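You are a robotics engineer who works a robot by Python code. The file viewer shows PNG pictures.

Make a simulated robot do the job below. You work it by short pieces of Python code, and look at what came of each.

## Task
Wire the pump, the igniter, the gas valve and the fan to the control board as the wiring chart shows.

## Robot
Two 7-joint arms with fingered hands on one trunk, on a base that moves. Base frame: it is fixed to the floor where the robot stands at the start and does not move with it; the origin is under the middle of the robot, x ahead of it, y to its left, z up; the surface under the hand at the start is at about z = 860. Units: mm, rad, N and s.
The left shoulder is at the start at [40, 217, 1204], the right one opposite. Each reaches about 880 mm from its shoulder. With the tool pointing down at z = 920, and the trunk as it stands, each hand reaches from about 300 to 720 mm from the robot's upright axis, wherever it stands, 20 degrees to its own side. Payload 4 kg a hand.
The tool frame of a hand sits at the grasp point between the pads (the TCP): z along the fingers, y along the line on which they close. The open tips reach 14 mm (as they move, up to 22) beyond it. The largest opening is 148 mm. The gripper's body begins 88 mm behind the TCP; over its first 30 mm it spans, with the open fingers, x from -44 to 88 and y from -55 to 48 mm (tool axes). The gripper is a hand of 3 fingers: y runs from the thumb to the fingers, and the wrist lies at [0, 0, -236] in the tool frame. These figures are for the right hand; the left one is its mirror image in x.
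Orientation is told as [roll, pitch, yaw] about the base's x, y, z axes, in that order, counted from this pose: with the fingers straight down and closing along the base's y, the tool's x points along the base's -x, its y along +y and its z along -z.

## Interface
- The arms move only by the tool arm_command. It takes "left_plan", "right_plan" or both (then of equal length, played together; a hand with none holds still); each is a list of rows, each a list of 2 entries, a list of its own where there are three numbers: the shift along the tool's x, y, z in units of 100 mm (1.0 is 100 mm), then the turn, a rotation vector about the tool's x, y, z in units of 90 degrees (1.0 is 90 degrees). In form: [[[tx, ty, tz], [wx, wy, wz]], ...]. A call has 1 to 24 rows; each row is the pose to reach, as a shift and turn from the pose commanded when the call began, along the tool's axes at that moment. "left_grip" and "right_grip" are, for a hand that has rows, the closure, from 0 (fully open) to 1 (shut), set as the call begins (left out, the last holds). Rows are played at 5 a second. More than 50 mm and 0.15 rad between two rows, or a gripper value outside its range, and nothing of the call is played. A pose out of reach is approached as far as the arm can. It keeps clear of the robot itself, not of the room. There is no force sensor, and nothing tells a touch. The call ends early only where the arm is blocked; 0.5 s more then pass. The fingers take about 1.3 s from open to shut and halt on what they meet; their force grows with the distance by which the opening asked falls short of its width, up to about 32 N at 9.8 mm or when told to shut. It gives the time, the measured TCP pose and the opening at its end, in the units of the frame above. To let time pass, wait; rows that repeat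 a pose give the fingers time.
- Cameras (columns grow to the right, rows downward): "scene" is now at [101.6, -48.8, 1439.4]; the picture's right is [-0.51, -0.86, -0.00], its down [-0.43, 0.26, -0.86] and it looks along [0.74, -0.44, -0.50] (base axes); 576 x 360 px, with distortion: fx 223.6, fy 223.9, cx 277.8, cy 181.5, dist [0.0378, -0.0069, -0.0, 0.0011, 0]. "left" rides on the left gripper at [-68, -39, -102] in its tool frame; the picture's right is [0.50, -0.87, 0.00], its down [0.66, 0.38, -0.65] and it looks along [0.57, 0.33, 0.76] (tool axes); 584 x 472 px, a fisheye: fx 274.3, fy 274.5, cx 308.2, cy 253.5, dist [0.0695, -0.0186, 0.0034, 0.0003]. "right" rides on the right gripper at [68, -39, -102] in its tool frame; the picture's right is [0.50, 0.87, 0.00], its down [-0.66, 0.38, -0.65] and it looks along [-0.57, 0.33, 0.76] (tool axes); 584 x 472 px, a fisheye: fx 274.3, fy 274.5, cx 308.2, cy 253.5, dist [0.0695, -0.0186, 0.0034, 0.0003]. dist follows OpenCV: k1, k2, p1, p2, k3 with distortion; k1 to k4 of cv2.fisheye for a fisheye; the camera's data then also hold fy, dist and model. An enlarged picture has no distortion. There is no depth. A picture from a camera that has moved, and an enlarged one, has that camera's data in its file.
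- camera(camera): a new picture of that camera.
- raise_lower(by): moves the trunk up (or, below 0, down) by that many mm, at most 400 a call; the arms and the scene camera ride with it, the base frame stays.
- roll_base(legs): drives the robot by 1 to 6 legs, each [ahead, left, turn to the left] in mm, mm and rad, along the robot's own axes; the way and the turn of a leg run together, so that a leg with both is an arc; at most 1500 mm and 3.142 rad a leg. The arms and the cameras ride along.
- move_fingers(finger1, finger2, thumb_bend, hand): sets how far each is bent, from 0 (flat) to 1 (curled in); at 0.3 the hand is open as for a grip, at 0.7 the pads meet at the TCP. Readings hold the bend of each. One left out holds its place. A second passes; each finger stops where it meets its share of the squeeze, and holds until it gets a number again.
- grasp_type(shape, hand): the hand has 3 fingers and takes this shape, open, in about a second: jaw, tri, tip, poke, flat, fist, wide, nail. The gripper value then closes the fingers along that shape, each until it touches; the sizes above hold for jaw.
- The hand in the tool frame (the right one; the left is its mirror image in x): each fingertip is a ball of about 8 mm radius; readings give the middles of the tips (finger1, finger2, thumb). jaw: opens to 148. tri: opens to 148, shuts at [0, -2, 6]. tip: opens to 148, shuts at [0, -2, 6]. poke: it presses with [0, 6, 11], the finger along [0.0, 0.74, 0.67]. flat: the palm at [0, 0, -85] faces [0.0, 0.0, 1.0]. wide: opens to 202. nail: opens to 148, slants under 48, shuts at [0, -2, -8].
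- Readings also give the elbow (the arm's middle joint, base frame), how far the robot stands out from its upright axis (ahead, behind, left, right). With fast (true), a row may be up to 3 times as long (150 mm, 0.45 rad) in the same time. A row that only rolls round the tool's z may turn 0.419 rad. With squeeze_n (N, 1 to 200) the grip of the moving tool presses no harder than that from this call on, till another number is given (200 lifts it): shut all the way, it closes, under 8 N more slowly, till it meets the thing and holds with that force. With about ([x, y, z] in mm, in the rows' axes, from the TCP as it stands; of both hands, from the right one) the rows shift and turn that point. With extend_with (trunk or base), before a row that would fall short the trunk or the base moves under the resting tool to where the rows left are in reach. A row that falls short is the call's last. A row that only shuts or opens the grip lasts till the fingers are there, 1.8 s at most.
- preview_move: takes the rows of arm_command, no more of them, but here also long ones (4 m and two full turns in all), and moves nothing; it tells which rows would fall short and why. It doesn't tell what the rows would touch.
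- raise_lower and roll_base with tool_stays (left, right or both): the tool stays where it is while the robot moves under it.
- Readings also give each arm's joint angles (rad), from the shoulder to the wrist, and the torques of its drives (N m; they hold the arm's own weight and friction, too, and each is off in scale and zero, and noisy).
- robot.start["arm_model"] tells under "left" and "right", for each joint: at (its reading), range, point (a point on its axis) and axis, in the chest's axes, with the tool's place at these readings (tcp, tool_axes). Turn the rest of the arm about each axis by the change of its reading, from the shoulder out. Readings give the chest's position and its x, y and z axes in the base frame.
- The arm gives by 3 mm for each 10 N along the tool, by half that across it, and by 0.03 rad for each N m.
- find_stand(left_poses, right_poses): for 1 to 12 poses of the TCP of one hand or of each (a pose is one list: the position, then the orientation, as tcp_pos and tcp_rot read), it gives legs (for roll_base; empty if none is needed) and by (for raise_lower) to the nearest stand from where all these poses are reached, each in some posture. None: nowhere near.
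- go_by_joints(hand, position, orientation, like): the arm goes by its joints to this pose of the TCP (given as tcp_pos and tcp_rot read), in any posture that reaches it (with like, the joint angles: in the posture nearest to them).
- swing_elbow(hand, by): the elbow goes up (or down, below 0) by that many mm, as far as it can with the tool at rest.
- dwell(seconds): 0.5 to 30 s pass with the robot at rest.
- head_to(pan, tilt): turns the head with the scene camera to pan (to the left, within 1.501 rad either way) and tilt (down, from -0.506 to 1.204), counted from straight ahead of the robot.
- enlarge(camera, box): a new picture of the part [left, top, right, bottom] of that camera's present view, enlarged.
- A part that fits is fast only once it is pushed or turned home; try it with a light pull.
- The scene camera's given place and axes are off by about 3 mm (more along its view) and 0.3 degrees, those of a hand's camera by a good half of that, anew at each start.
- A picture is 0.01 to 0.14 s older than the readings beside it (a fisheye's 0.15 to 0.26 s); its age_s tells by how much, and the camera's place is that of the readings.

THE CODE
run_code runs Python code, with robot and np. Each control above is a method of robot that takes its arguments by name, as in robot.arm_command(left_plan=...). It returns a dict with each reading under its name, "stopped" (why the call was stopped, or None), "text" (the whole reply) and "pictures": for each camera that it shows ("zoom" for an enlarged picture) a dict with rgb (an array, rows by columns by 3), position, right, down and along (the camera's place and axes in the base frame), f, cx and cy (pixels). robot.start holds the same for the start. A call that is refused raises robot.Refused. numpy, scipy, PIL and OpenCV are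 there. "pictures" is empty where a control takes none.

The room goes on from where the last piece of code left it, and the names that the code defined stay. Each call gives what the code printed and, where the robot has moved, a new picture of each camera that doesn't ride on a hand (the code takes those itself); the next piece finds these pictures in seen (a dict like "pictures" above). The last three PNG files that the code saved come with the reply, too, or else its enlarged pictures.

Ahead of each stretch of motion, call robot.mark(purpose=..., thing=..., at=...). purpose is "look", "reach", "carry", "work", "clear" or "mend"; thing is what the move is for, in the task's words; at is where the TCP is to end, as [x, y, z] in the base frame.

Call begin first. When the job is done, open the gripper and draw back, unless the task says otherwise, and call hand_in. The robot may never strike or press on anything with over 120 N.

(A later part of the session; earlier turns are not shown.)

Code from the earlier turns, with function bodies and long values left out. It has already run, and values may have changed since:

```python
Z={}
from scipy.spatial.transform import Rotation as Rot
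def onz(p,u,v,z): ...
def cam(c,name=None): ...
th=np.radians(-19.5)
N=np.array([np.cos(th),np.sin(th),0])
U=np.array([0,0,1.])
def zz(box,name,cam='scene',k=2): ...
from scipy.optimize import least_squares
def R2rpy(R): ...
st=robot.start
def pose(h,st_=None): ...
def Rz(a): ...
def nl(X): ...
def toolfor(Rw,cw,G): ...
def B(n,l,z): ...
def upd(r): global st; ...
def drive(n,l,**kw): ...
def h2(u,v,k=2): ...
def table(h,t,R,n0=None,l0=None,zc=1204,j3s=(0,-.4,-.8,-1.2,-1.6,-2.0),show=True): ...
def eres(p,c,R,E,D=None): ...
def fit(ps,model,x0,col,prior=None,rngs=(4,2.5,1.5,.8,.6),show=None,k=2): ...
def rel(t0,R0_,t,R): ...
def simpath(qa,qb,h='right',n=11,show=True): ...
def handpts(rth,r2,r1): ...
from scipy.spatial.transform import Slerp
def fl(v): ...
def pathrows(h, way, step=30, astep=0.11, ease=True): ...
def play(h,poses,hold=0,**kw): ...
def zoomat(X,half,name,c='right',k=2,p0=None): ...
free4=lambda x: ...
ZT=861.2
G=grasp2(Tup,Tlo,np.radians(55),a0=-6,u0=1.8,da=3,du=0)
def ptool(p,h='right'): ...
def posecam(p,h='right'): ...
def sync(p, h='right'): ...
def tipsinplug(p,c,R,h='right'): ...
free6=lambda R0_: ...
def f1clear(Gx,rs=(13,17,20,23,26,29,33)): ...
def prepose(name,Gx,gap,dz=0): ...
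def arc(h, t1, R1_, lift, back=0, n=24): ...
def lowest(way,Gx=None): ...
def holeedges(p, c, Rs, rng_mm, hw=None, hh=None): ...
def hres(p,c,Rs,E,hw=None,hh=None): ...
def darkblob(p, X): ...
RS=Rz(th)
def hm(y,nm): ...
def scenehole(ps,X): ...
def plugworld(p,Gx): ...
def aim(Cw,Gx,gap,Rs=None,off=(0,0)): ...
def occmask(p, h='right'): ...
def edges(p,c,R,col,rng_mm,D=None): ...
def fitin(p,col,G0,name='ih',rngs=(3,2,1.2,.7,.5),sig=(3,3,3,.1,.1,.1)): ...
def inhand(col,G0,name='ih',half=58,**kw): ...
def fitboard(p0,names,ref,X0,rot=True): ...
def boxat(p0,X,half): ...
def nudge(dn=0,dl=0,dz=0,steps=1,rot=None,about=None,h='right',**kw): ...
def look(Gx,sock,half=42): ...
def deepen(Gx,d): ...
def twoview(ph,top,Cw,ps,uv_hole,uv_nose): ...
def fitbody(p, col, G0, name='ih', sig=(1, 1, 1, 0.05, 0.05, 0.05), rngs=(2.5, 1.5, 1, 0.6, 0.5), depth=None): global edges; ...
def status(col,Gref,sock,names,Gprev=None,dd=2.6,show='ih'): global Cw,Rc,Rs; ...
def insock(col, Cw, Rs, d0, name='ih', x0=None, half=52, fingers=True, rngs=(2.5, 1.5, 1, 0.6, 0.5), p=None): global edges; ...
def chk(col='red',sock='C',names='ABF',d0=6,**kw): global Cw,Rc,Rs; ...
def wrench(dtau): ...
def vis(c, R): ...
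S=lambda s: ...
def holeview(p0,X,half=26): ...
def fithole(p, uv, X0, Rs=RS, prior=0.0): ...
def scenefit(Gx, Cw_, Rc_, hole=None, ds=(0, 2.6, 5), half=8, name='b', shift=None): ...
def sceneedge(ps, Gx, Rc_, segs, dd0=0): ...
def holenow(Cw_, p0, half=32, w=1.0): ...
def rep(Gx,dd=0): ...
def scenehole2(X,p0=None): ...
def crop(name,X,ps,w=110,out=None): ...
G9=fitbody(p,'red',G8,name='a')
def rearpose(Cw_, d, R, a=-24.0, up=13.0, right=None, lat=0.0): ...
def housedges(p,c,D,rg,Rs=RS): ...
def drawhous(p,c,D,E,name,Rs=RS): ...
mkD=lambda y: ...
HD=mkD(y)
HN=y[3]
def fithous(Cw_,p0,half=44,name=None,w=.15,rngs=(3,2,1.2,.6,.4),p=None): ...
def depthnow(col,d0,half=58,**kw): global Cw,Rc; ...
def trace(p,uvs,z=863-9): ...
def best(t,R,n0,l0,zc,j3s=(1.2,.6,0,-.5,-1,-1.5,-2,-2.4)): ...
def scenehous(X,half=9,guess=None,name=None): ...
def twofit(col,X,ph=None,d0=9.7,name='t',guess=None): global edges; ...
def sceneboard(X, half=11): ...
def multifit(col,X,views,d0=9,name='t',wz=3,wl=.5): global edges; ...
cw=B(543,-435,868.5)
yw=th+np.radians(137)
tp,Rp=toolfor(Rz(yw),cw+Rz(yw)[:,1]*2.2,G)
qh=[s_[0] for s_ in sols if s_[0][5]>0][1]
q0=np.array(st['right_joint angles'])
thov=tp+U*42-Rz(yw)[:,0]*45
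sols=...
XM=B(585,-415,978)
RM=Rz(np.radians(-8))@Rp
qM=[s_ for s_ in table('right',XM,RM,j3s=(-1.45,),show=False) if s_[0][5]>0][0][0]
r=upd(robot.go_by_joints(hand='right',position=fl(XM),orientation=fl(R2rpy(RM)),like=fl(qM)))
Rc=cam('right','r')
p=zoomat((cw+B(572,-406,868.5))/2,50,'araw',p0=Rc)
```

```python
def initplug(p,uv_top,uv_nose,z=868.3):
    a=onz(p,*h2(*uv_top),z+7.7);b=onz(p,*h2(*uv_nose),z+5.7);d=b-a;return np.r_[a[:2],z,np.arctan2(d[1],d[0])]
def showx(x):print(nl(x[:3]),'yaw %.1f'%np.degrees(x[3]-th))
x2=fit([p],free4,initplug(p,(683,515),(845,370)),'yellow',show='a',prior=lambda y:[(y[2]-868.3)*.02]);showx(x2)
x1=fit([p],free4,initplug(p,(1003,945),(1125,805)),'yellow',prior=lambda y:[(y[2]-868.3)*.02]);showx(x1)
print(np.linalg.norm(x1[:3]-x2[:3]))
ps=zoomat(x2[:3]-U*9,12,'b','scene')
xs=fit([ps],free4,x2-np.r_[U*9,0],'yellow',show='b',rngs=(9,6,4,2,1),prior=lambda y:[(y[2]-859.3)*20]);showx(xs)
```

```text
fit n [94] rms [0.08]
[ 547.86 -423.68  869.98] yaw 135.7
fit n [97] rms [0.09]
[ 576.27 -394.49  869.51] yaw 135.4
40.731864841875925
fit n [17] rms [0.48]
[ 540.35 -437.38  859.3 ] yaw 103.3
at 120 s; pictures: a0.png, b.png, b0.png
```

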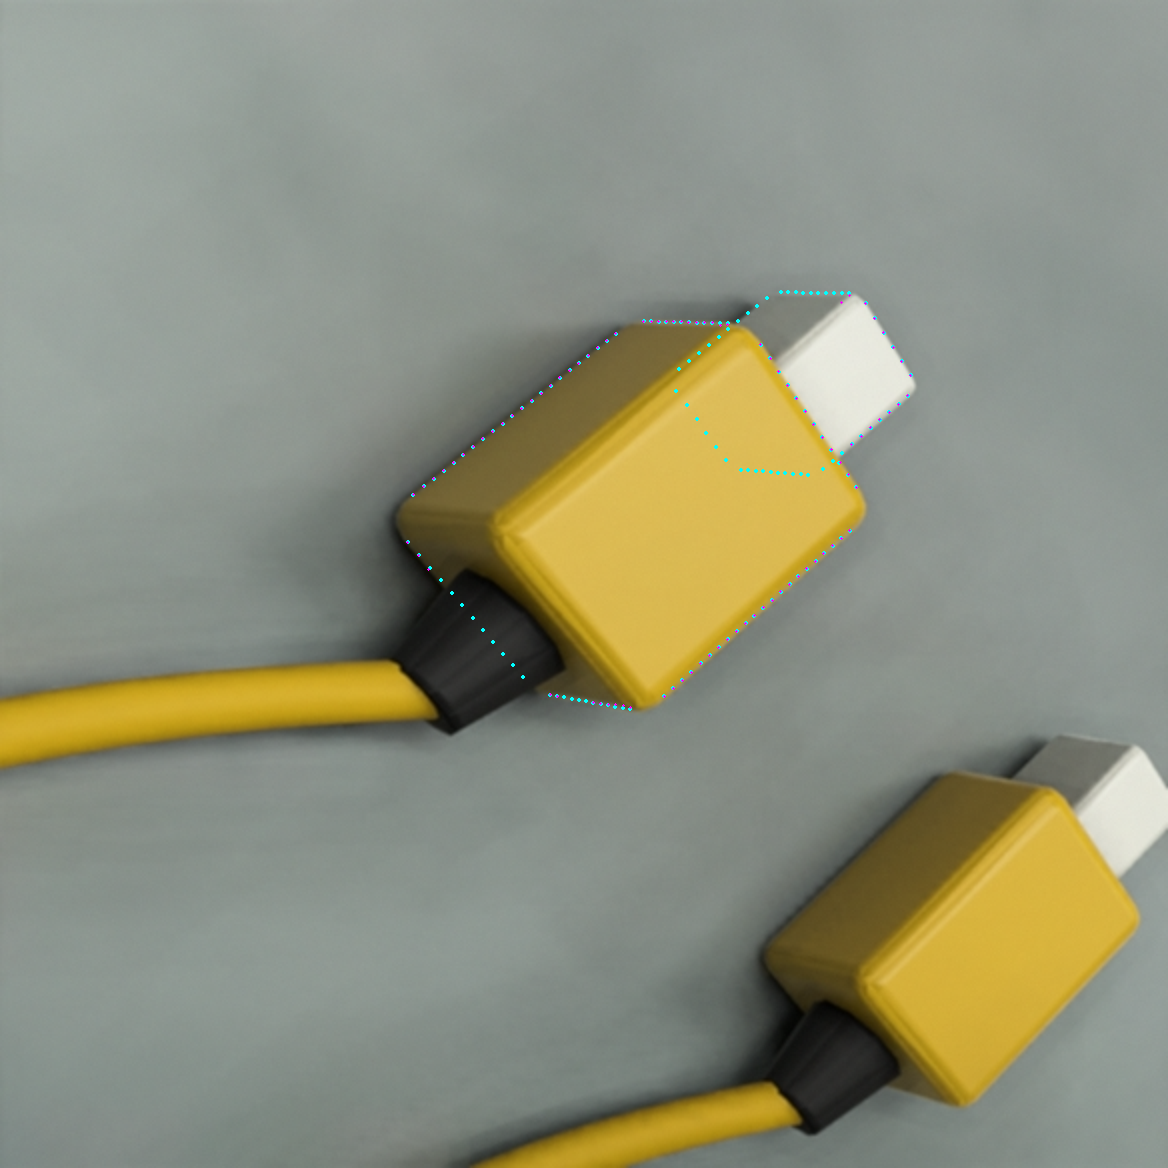

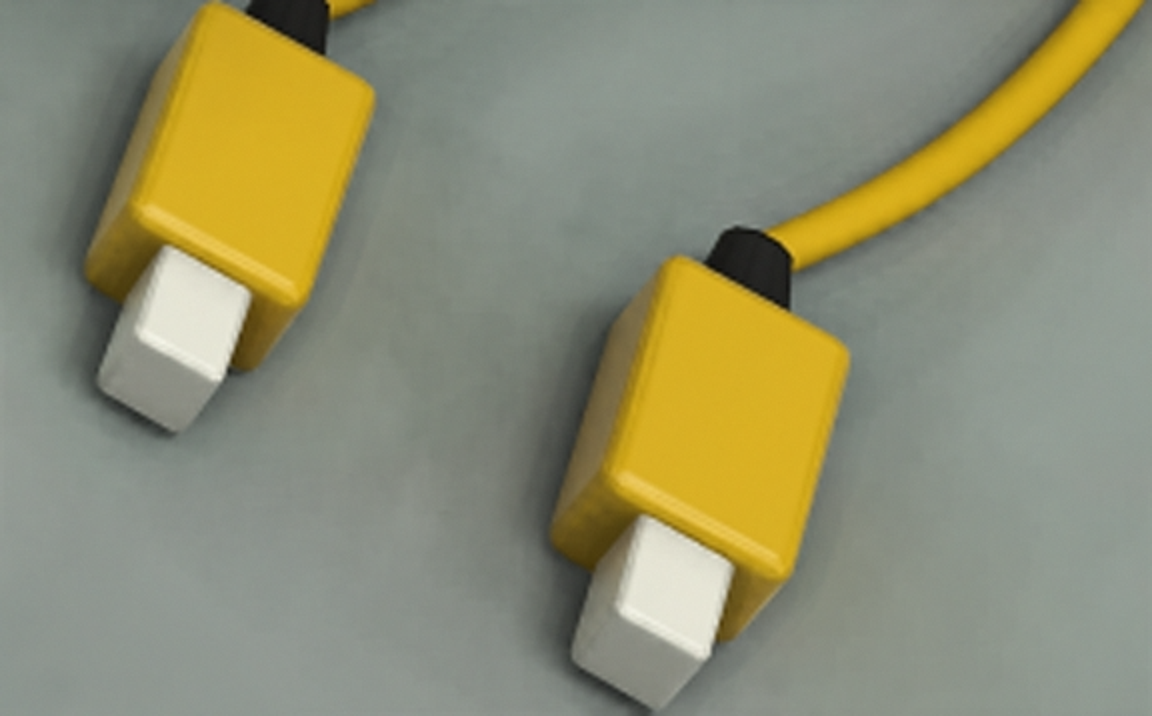

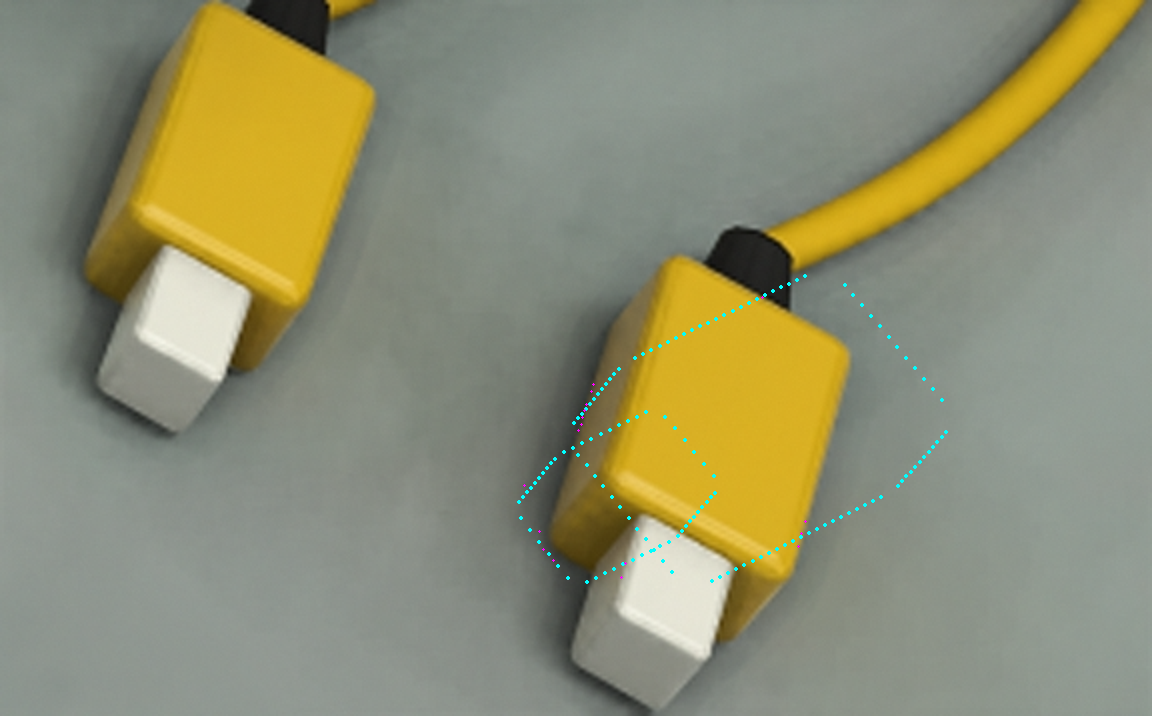

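```python
x=fit([p],free4,x2,'yellow',prior=lambda y:[(y[2]-869.2)*20],rngs=(1,.6));showx(x);Y1=x1.copy()
cw,yw=x[:3].copy(),x[3];sync(Rc)
tp,Rp=toolfor(Rz(yw),cw+Rz(yw)[:,1]*2.2,G);a_=Rz(yw)[:,0];t,R=pose('right');sl=Slerp([0,1],Rot.from_matrix([R,Rp]))
way=[(tp+(t-tp)*[.4,.4,.62],sl(.7).as_matrix()),(tp+U*30+(t-tp)*[.06,.06,0],Rp),(tp+U*14,Rp),(tp+U*5,Rp),(tp,Rp)]
rows=pathrows('right',way[:3],step=24)+way[3:]
r=robot.preview_move(right_plan=[rel(t,R,*w) for w in rows]);print(r['text'])
if 'every row' in r['text']:
    r=play('right',rows);print(r['stopped'])
    Rc=cam('right','r');p=zoomat(cw,52,'araw',p0=Rc)
    Gp=fitin(p,'yellow',(G[0],G[1]-G[0][:,1]*2.2),name='a')
    zoomat(cw-U*9,16,'b','scene')
```

```text
fit n [93] rms [0.09]
[ 547.77 -423.2   869.2 ] yaw 135.7
every row is in reach
right fingertips at the last pose, as now bent (base frame): [[346.0, -577.0, 898.0], [395.0, -582.0, 869.0], [359.0, -593.0, 869.0]]
t 122.6 at [ 542.04 -437.24  876.7 ] err [-0.41  0.39 -1.25] rot err deg [-0.18  0.41 -0.27] q [ 0.99  1.11 -1.52  1.14 -1.59  2.09  0.76] elbow z 1158.9
None
fit n [70] rms [0.09]
plug in tool [-11.83   6.33  11.3 ] turn [-0.64  0.48 -1.53] tips in plug [ 16.76  22.72  30.28  -6.9  -18.13   1.28  -3.81  17.1    1.57]
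at 123 s; pictures: scene, araw.png, a0.png, b.png
```

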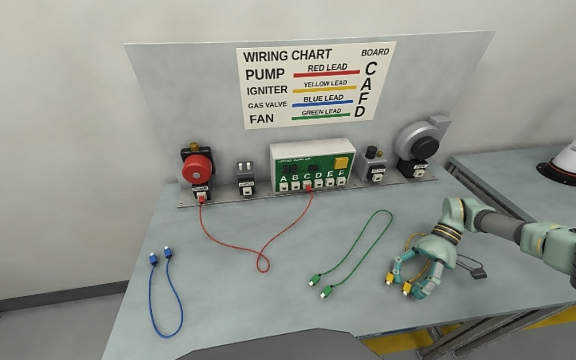

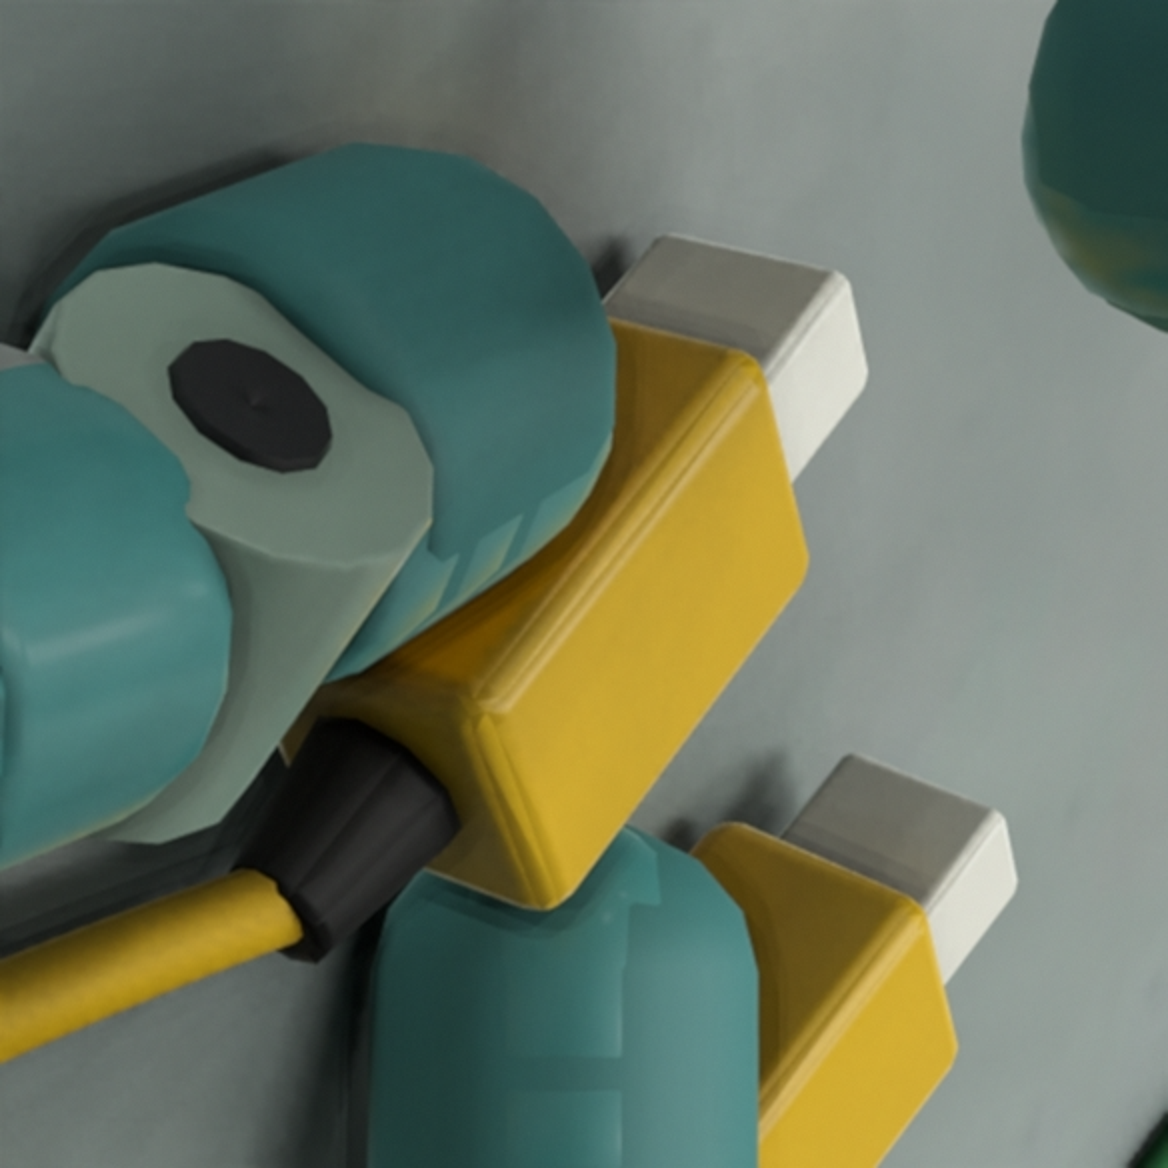

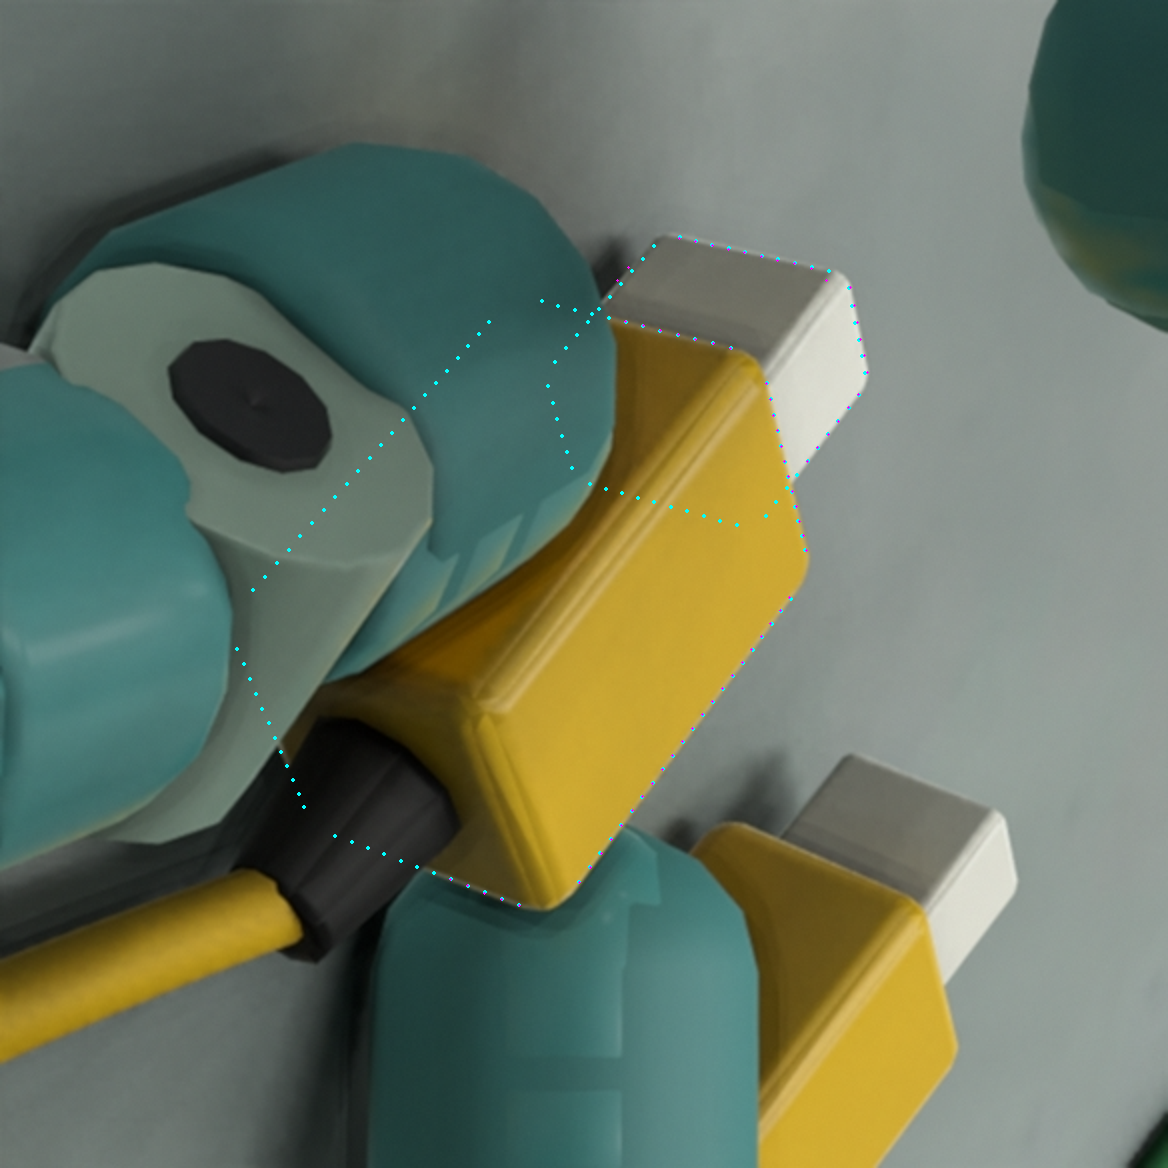

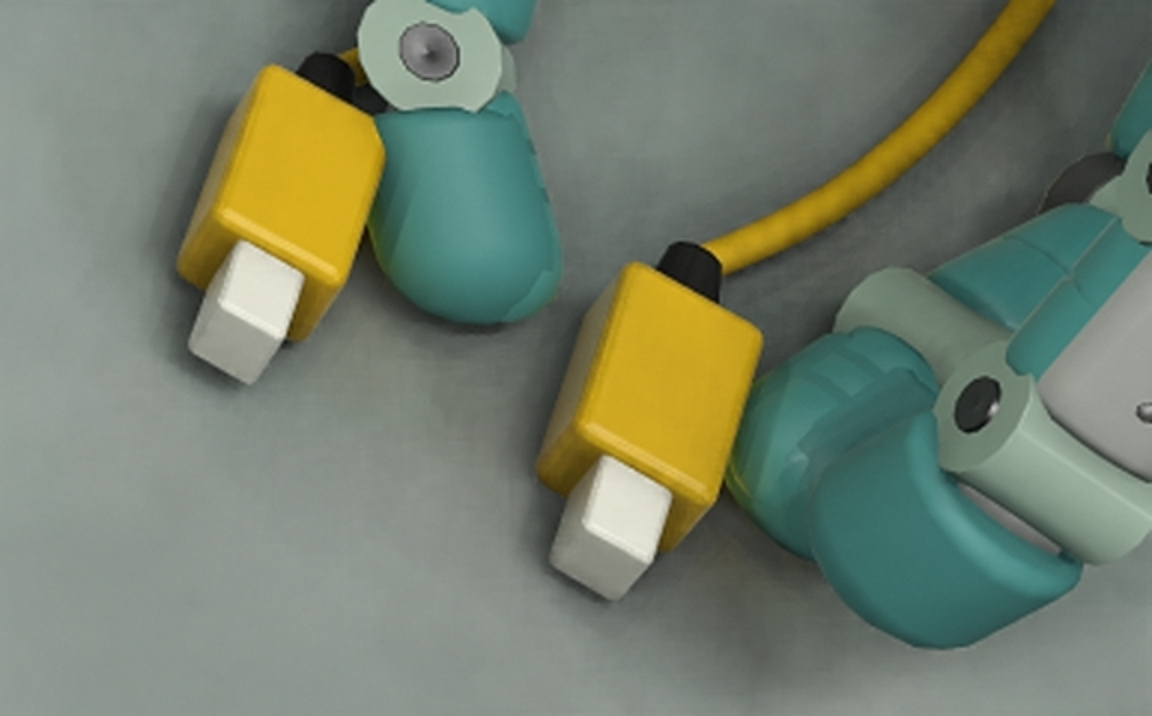

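```python
r=upd(robot.move_fingers(finger2=0.75,hand='right'));print(st['right_bend'],st['right_fingertips'])
G1=inhand('yellow',Gp,name='a')
GE=(G9[0],G9[1]+G9[0][:,0]*3.4)
XA=B(926,-161.5,912);t,R=pose('right');t1,R1=aim(XA,GE,30,off=(0,4));sl=Slerp([0,1],Rot.from_matrix([R,R1]));S=lambda s:sl(s).as_matrix()
print(np.degrees(np.linalg.norm(Rot.from_matrix(R.T@R1).as_rotvec())),nl(t1))
way=[(t+U*12,R),(t+U*45,S(.02)),(B(585,-410,985),S(.2)),(B(660,-340,1030),S(.5)),(B(745,-255,1020),S(.78)),(B(815,-195,975),S(.96)),(t1,R1)]
for w in way[2:]:
    print(nl(w[0]),[(q.round(2).tolist(),round(m,2)) for q,m,el in table('right',*w,j3s=(-1.3,-.8),show=False) if q[5]>0])
rows=pathrows('right',way,step=34,astep=.13);print(len(rows));lowest(rows[3:])
r=robot.preview_move(right_plan=[rel(t,R,*w) for w in rows[:24]]);print(r['text'])
```

```text
[0.57, 0.6, 0.7] [[28.0, 16.3, 6.0], [-22.0, 13.0, 7.6], [-0.2, -5.7, 5.9]]
fit n [71] rms [0.09]
plug in tool [-10.6    5.6   11.87] turn [-0.09 -0.03  2.34] tips in plug [ 16.9   20.65  30.44  -6.27 -12.75   1.09  -3.89  15.92   1.73]
151.97013191294675 [ 867.88 -173.63  930.05]
[ 585. -410.  985.] [([0.97, 1.13, -1.3, 1.09, -1.48, 2.36, 1.15], np.float64(0.5)), ([0.72, 1.06, -0.8, 1.09, -1.86, 2.6, 1.11], np.float64(0.27))]
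[ 660. -340. 1030.] [([0.9, 1.2, -1.3, 1.34, -0.65, 1.62, 2.17], np.float64(0.83)), ([0.59, 1.13, -0.8, 1.34, -0.89, 1.68, 2.32], np.float64(0.68))]
[ 745. -255. 1020.] [([0.84, 1.16, -1.3, 1.72, -0.03, 0.58, 2.85], np.float64(0.15)), ([0.5, 1.08, -0.8, 1.72, -0.56, 0.61, -3.0], np.float64(0.0))]
[ 815. -195.  975.] [([0.85, 0.94, -1.3, 1.77, 2.72, 0.1, 0.65], np.float64(0.14)), ([0.53, 0.82, -0.8, 1.77, -2.04, 0.31, -1.16], np.float64(0.74))]
[ 867.88 -173.63  930.05] [([0.86, 0.76, -1.3, 1.53, 2.92, 0.1, 0.5], np.float64(-0.06)), ([0.59, 0.64, -0.8, 1.53, -2.07, 0.34, -1.19], np.float64(0.8))]
24
lowest (np.float64(23.981159635339964), 'f2pip') foremost (np.float64(902.6407085874268), 'f1tip')
every row is in reach
right fingertips at the last pose, as now bent (base frame): [[776.0, -480.0, 936.0], [757.0, -447.0, 904.0], [763.0, -447.0, 933.0]]
at 124 s; pictures: scene, araw.png, a0.png
```

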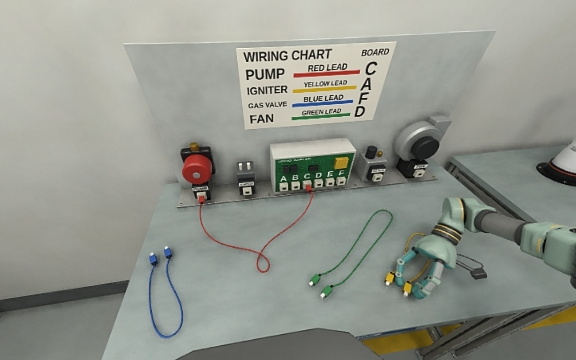

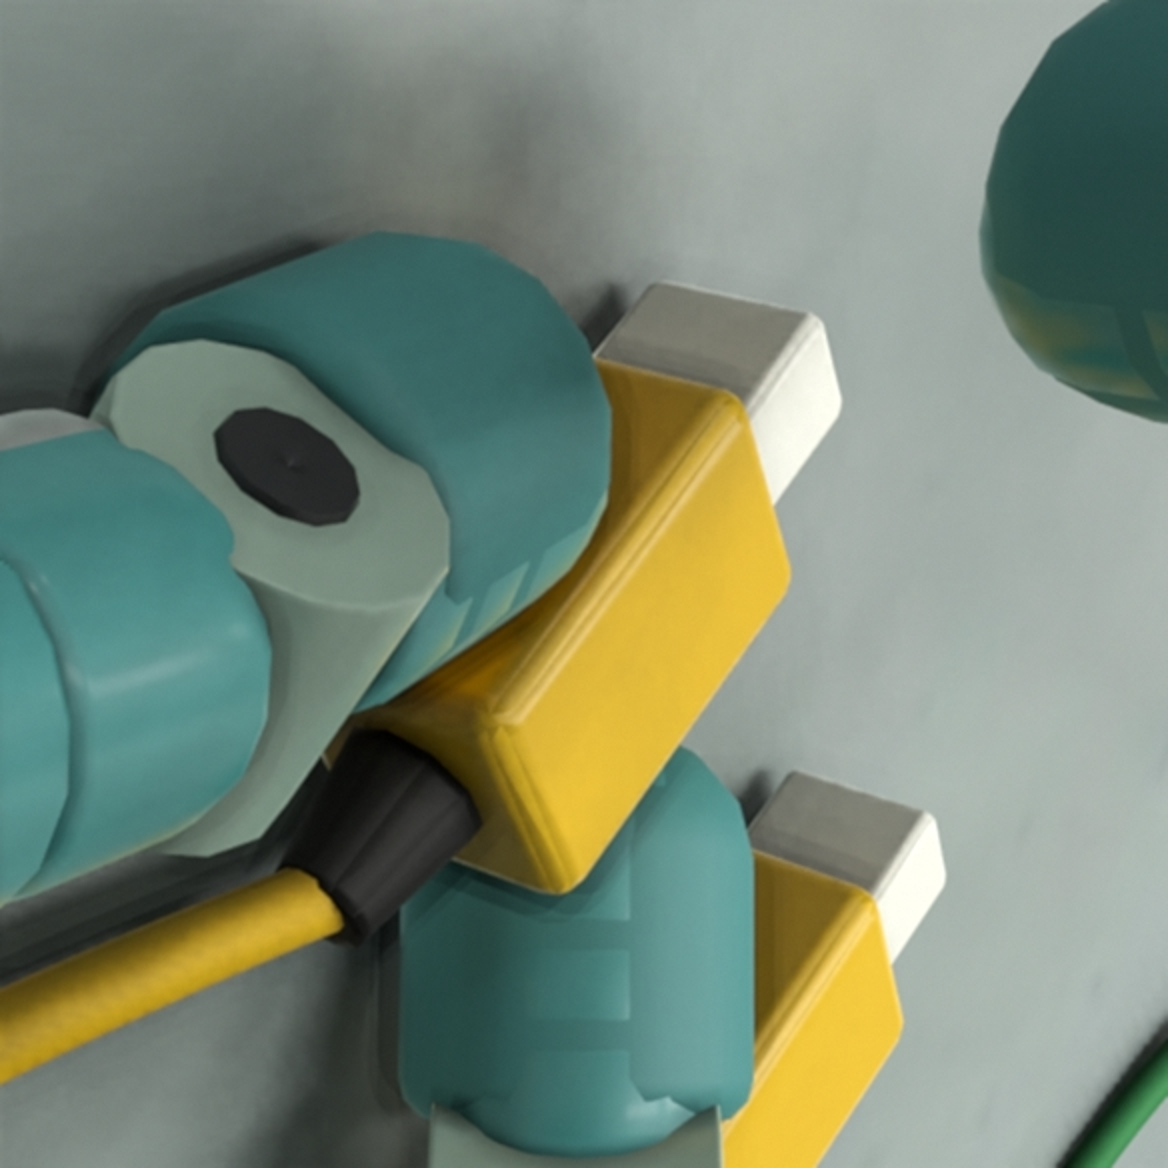

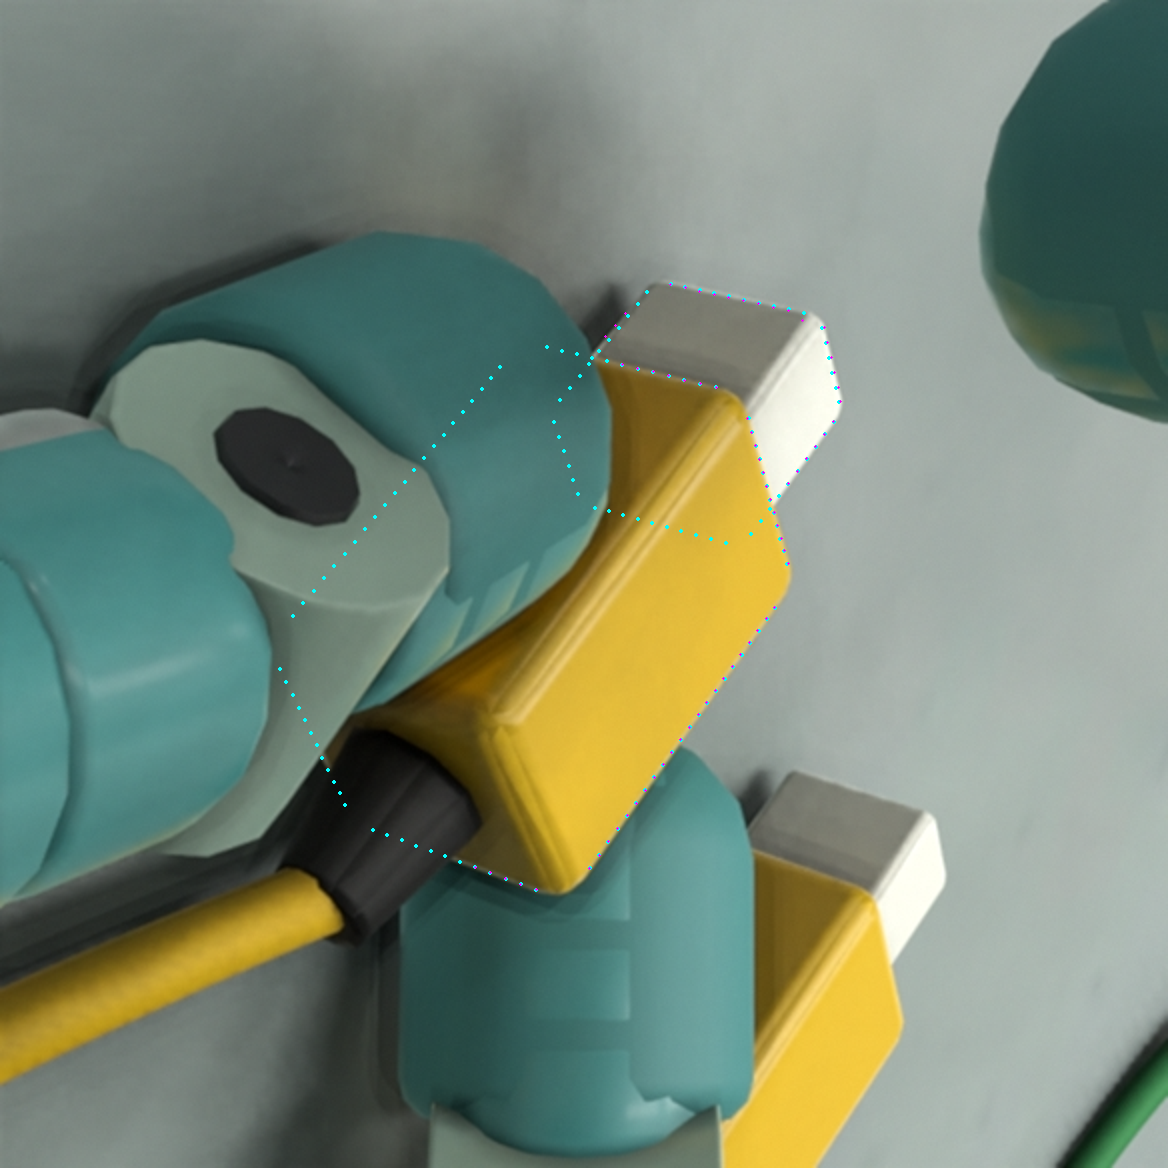

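```python
robot.mark(purpose='carry',thing='first plug of the yellow lead, to board socket A',at=fl(t1))
r=play('right',rows);print(r['stopped'],st['right_fingertips'])
G2=inhand('yellow',GE,name='a');f1clear(G2,rs=(24,33))
Rc=cam('right','r')
zz([270,165,430,300],'b')
```

```text
t 129.3 at [ 868.05 -176.04  929.5 ] err [ 0.17 -2.41 -0.55] rot err deg [-0.19 -0.13  0.1 ] q [ 0.72  0.73 -1.07  1.55  0.85 -0.16  2.58] elbow z 1051.6
None [[28.0, 16.3, 6.0], [-22.9, 13.2, 8.6], [-0.6, -7.2, 6.6]]
fit n [65] rms [0.06]
plug in tool [-12.09   5.01  13.97] turn [ -2.8    9.48 -11.02] tips in plug [ 11.86  22.75  33.76  -6.35 -12.96   2.13  -5.73  17.32   1.64]
wrist elevation 5.3, lean 61.1
24 tip [ 7.78 20.3  26.84] face, own, next housing [10.32  6.22  0.8 ]
33 tip [12.14 23.04 34.22] face, own, next housing [ 5.96 13.19  1.55]
at 129 s; pictures: scene, a0.png, r.png, b.png
```

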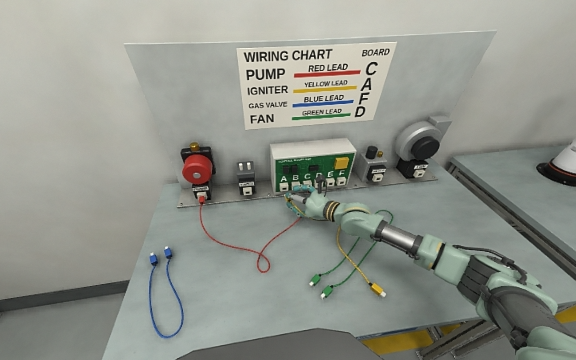

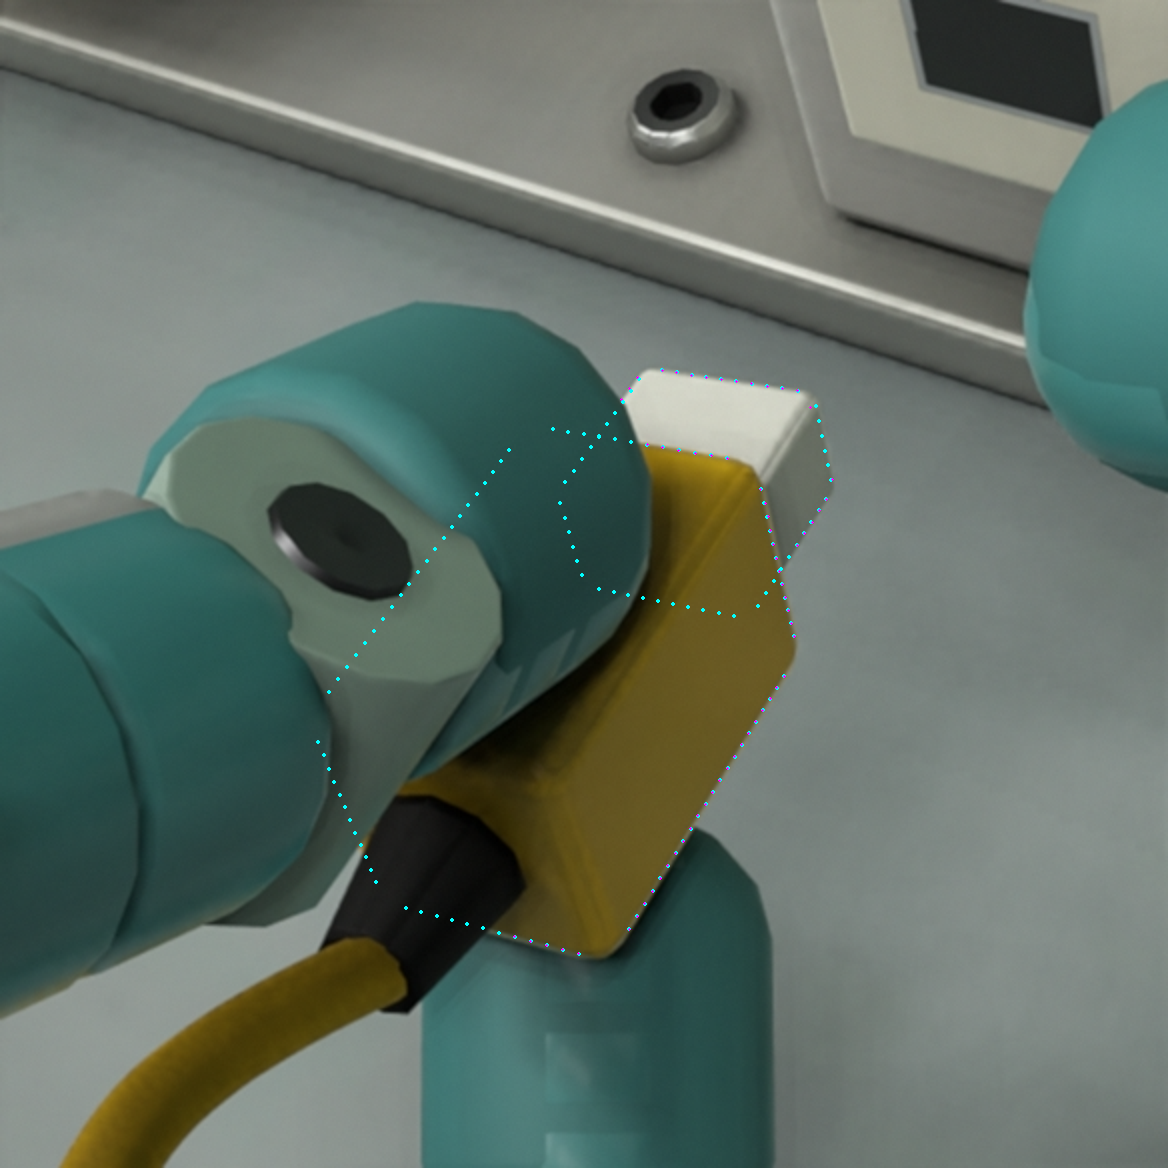

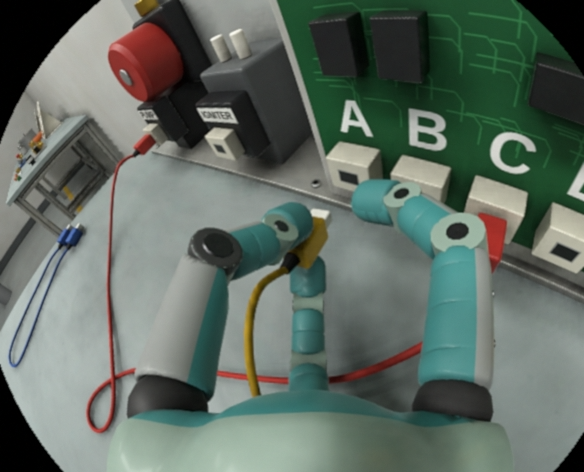

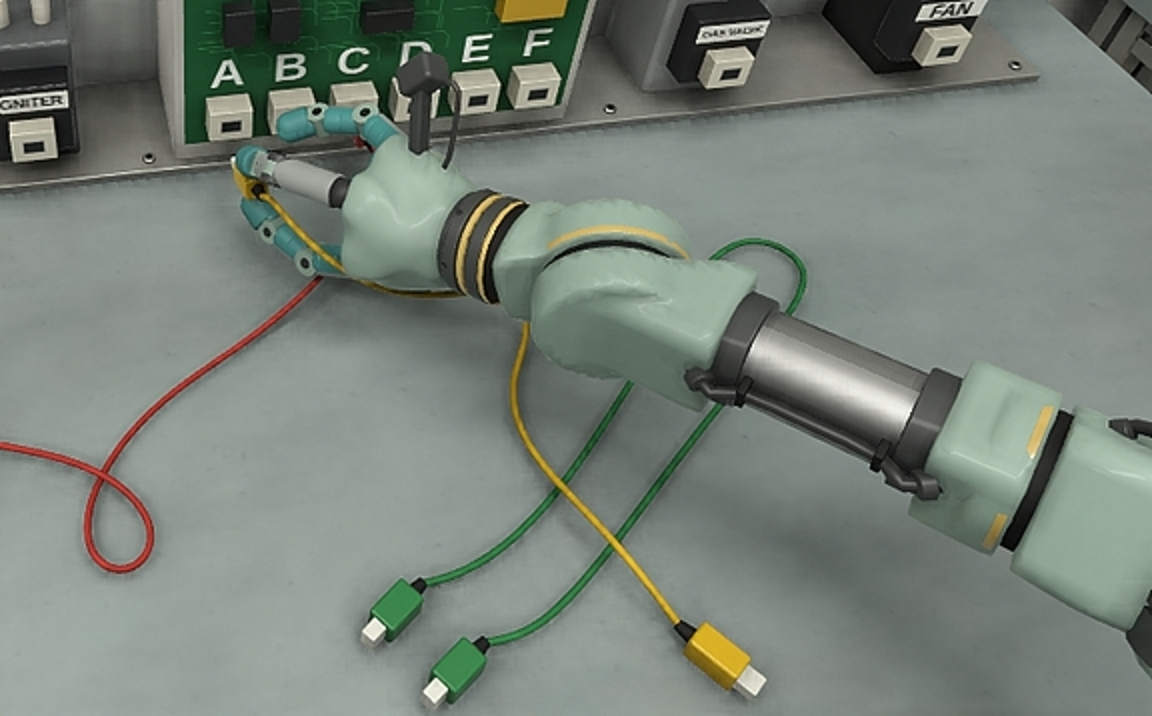

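```python
pv,uv=holeview(Rc,XA,36);c=fithole(pv,uv,XA);Cw=c.copy();rep(G2)
pz=robot.enlarge(camera='right',box=boxat(Rc,Cw+N*8,44))['pictures']['zoom']
HDdev=dict(HD);y=np.array([18.,0,0,0])
for rg in(2.5,1.2,.6,.4):
    D_={**HD,'Lb':y[0]};E=housedges(pz,Cw+N*HN+y[1:],D_,rg);r_=least_squares(lambda y:np.r_[eres(pz,Cw+N*(HN+y[0]/2)+y[1:],RS,E,{**HD,'Lb':y[0]}),y[1:]*.1],y,loss='soft_l1',f_scale=.1);y=r_.x
print(len(E),y[0],nl(y[1:]),np.sqrt(np.mean(r_.fun**2)));HDboard={**HD,'Lb':y[0]};drawhous(pz,Cw+N*HN+y[1:],HDboard,E,'h')
def room(t,R,r2=26,r1=33,plugs=()):
    H=handpts(5.8,r2,r1);P=[]
    for f in('th','f1','f2'):
        ch=[H[f+k] for k in('base','pip','dip','tip')]
        for (a,ra),(b,rb) in zip(ch[:-1],ch[1:]):P+=[(f,a+(b-a)*s_,ra+(rb-ra)*s_) for s_ in np.linspace(0,1,6)]
    P+=[(k,c,r) for k,(c,r) in H.items() if k[:2] not in('th','f1','f2')];W=[(k,nl(t+R@c),r) for k,c,r in P]
    bx=lambda X,lo,hi:np.linalg.norm(np.maximum(np.maximum(np.array(lo)-X,X-np.array(hi)),0))
    n0,z0=nl(Cw)[0],Cw[2];out={'bench':min((X[2]-r-ZT,k) for k,X,r in W),'face':min((n0+14-X[0]-r,k) for k,X,r in W)}
    out['housings']=min((bx(X,[n0,nl(Cw)[1]-44*j-15,z0-13],[n0+20,nl(Cw)[1]-44*j+15,z0+13])-r,k) for k,X,r in W for j in(-1,0,1,2))
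    for l_ in plugs:out['plug%d'%l_]=min((min(bx(X,[n0-26,l_-9,z0-8],[n0,l_+9,z0+8]),bx(X,[n0-55,l_-8,z0-8],[n0,l_+6,z0+5]))-r,k) for k,X,r in W)
    print({k:(round(float(v[0]),1),v[1]) for k,v in out.items()})
room(*aim(Cw,G2,-7),plugs=(-250,))
room(*rearpose(Cw,3.3,aim(Cw,G2,0)[1]),r2=33,plugs=(-250,));room(*rearpose(Cw,12,aim(Cw,GE,0)[1]),r2=33,plugs=(-250,))
```

```text
hole n 42 rms 0.047 [ 924.98 -162.4   911.79] dist 176.8
nose - hole [-31.13   0.39  -1.5 ] turn [-2.88 10.73  9.55]
106 18.023773731456885 [ 0.79  0.74 -0.83] 0.03095051168852753
{'bench': (9.0, 'f2'), 'face': (9.5, 'f1'), 'housings': (2.6, 'f1'), 'plug-250': (16.6, 'f1')}
thumb - finger (n,l,z) [-0.35  0.49 21.1 ] thumb right -0.3
{'bench': (1.5, 'f2'), 'face': (30.8, 'f1'), 'housings': (17.5, 'f1'), 'plug-250': (16.8, 'f1')}
thumb - finger (n,l,z) [ 3.51  1.79 20.73] thumb right -1.1
{'bench': (13.3, 'f2'), 'face': (16.4, 'f1'), 'housings': (3.4, 'f1'), 'plug-250': (18.2, 'f1')}
at 129 s; pictures: h.png
```

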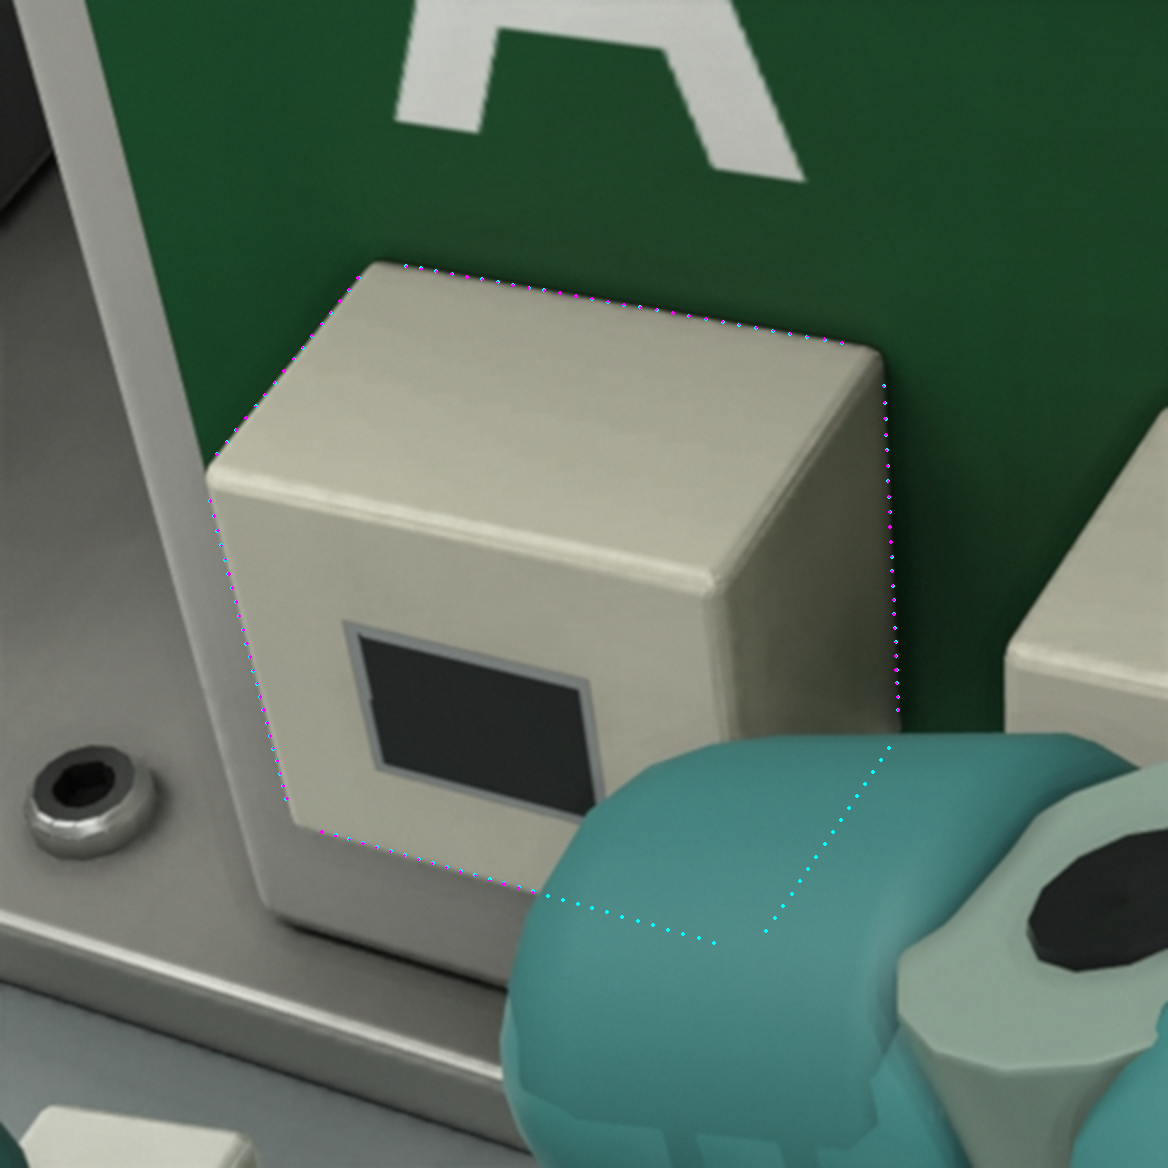

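```python
Cw=Cw+y[1:]*.5;HD=HDboard;sync(Rc);t1,R1=aim(Cw,G2,3.0)
table('right',t1,R1,j3s=(-.6,-.8,-1.07,-1.3));print(st['right_joint angles'])
t,R=pose('right');print(nl(t1-t));rows=pathrows('right',[(t1,R1)],step=8,astep=.06);print(len(rows));print(robot.preview_move(right_plan=[rel(t,R,*w) for w in rows])['text'])
```

```text
[ 0.45  0.45 -0.6   1.43  1.   -0.14  1.97] margin 0.85 elbow [ 428. -394.  966.]
    [ 0.45  0.45 -0.6   1.43 -2.21  0.14 -1.23] margin 0.65 elbow [ 429. -394.  966.]
    [ 0.53  0.53 -0.8   1.43 -0.53 -0.09 -2.67] margin 0.33 elbow [ 443. -418.  988.]
    [ 0.53  0.53 -0.8   1.43  2.58  0.09  0.43] margin 0.29 elbow [ 443. -418.  988.]
    [ 0.66  0.61 -1.07  1.43 -1.12 -0.25 -1.82] margin 1.01 elbow [ 465. -440. 1020.]
    [ 0.66  0.61 -1.07  1.43  1.9   0.25  1.19] margin 0.96 elbow [ 465. -440. 1020.]
    [ 0.78  0.65 -1.3   1.43 -1.12 -0.4  -1.61] margin 1.06 elbow [ 484. -451. 1047.]
    [ 0.78  0.65 -1.3   1.43  1.82  0.41  1.33] margin 1.05 elbow [ 484. -451. 1047.]
[0.724, 0.728, -1.073, 1.55, 0.846, -0.164, 2.583]
[23.38  4.03 -5.01]
6
every row is in reach
right fingertips at the last pose, as now bent (base frame): [[793.0, -486.0, 935.0], [786.0, -451.0, 899.0], [788.0, -451.0, 929.0]]
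at 129 s; pictures: scene
```

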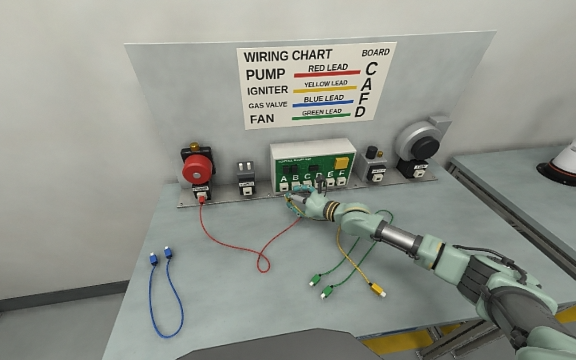

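```python
t1,R1=aim(Cw,G2,5.0);rows=pathrows('right',[(t1-N*6,R1),(t1,R1)],step=8,astep=.06)
robot.mark(purpose='carry',thing='first plug of the yellow lead, into board socket A',at=fl(t1))
r=play('right',rows);print(r['stopped'])
G3=inhand('yellow',G2,name='a');Rc=cam('right','r');Cw=fithous(Cw,Rc,name='h',w=.05);c=holenow(Cw,Rc);rep(G2);rep(G3)
SH=Cw-scenehole2(Cw-B(0,3,9));scenefit(G3,Cw,Rc,half=7,ds=(-2,0,2),shift=SH);crop('b',Cw-N*3,Z['b'],w=130)
```

```text
t 131.2 at [ 887.11 -170.24  924.4 ] err [-1.52  1.82 -0.53] rot err deg [ 0.3  -0.06 -0.13] q [ 0.45  0.48 -0.66  1.46  0.54 -0.11  2.46] elbow z 971.2
None
fit n [58] rms [0.08]
plug in tool [-12.33   5.    14.3 ] turn [0.15 0.16 0.45] tips in plug [ 11.75  22.95  34.03  -6.64 -12.71   2.44  -5.79  17.57   1.87]
housing n 85 rms 0.041 [ 927.44 -161.73  912.85] moved [2.07 0.3  1.47]
hole {'l': 10, 'r': 11, 't': 11, 'b': 8} rms 0.103 [ 927.48 -161.82  912.84] moved [ 0.04 -0.09 -0.01]
nose - hole [-7.13  0.22 -0.47] turn [ 0.25 -0.03 -0.13]
nose - hole [-6.94  0.58 -0.49] turn [ 0.4  -0.48  0.04]
scene hole {'l': 11, 'r': 9, 't': 11, 'b': 3}
scene shift [-0.    2.72 11.24]
at 131 s; pictures: scene, r.png, h.png, b.png
```

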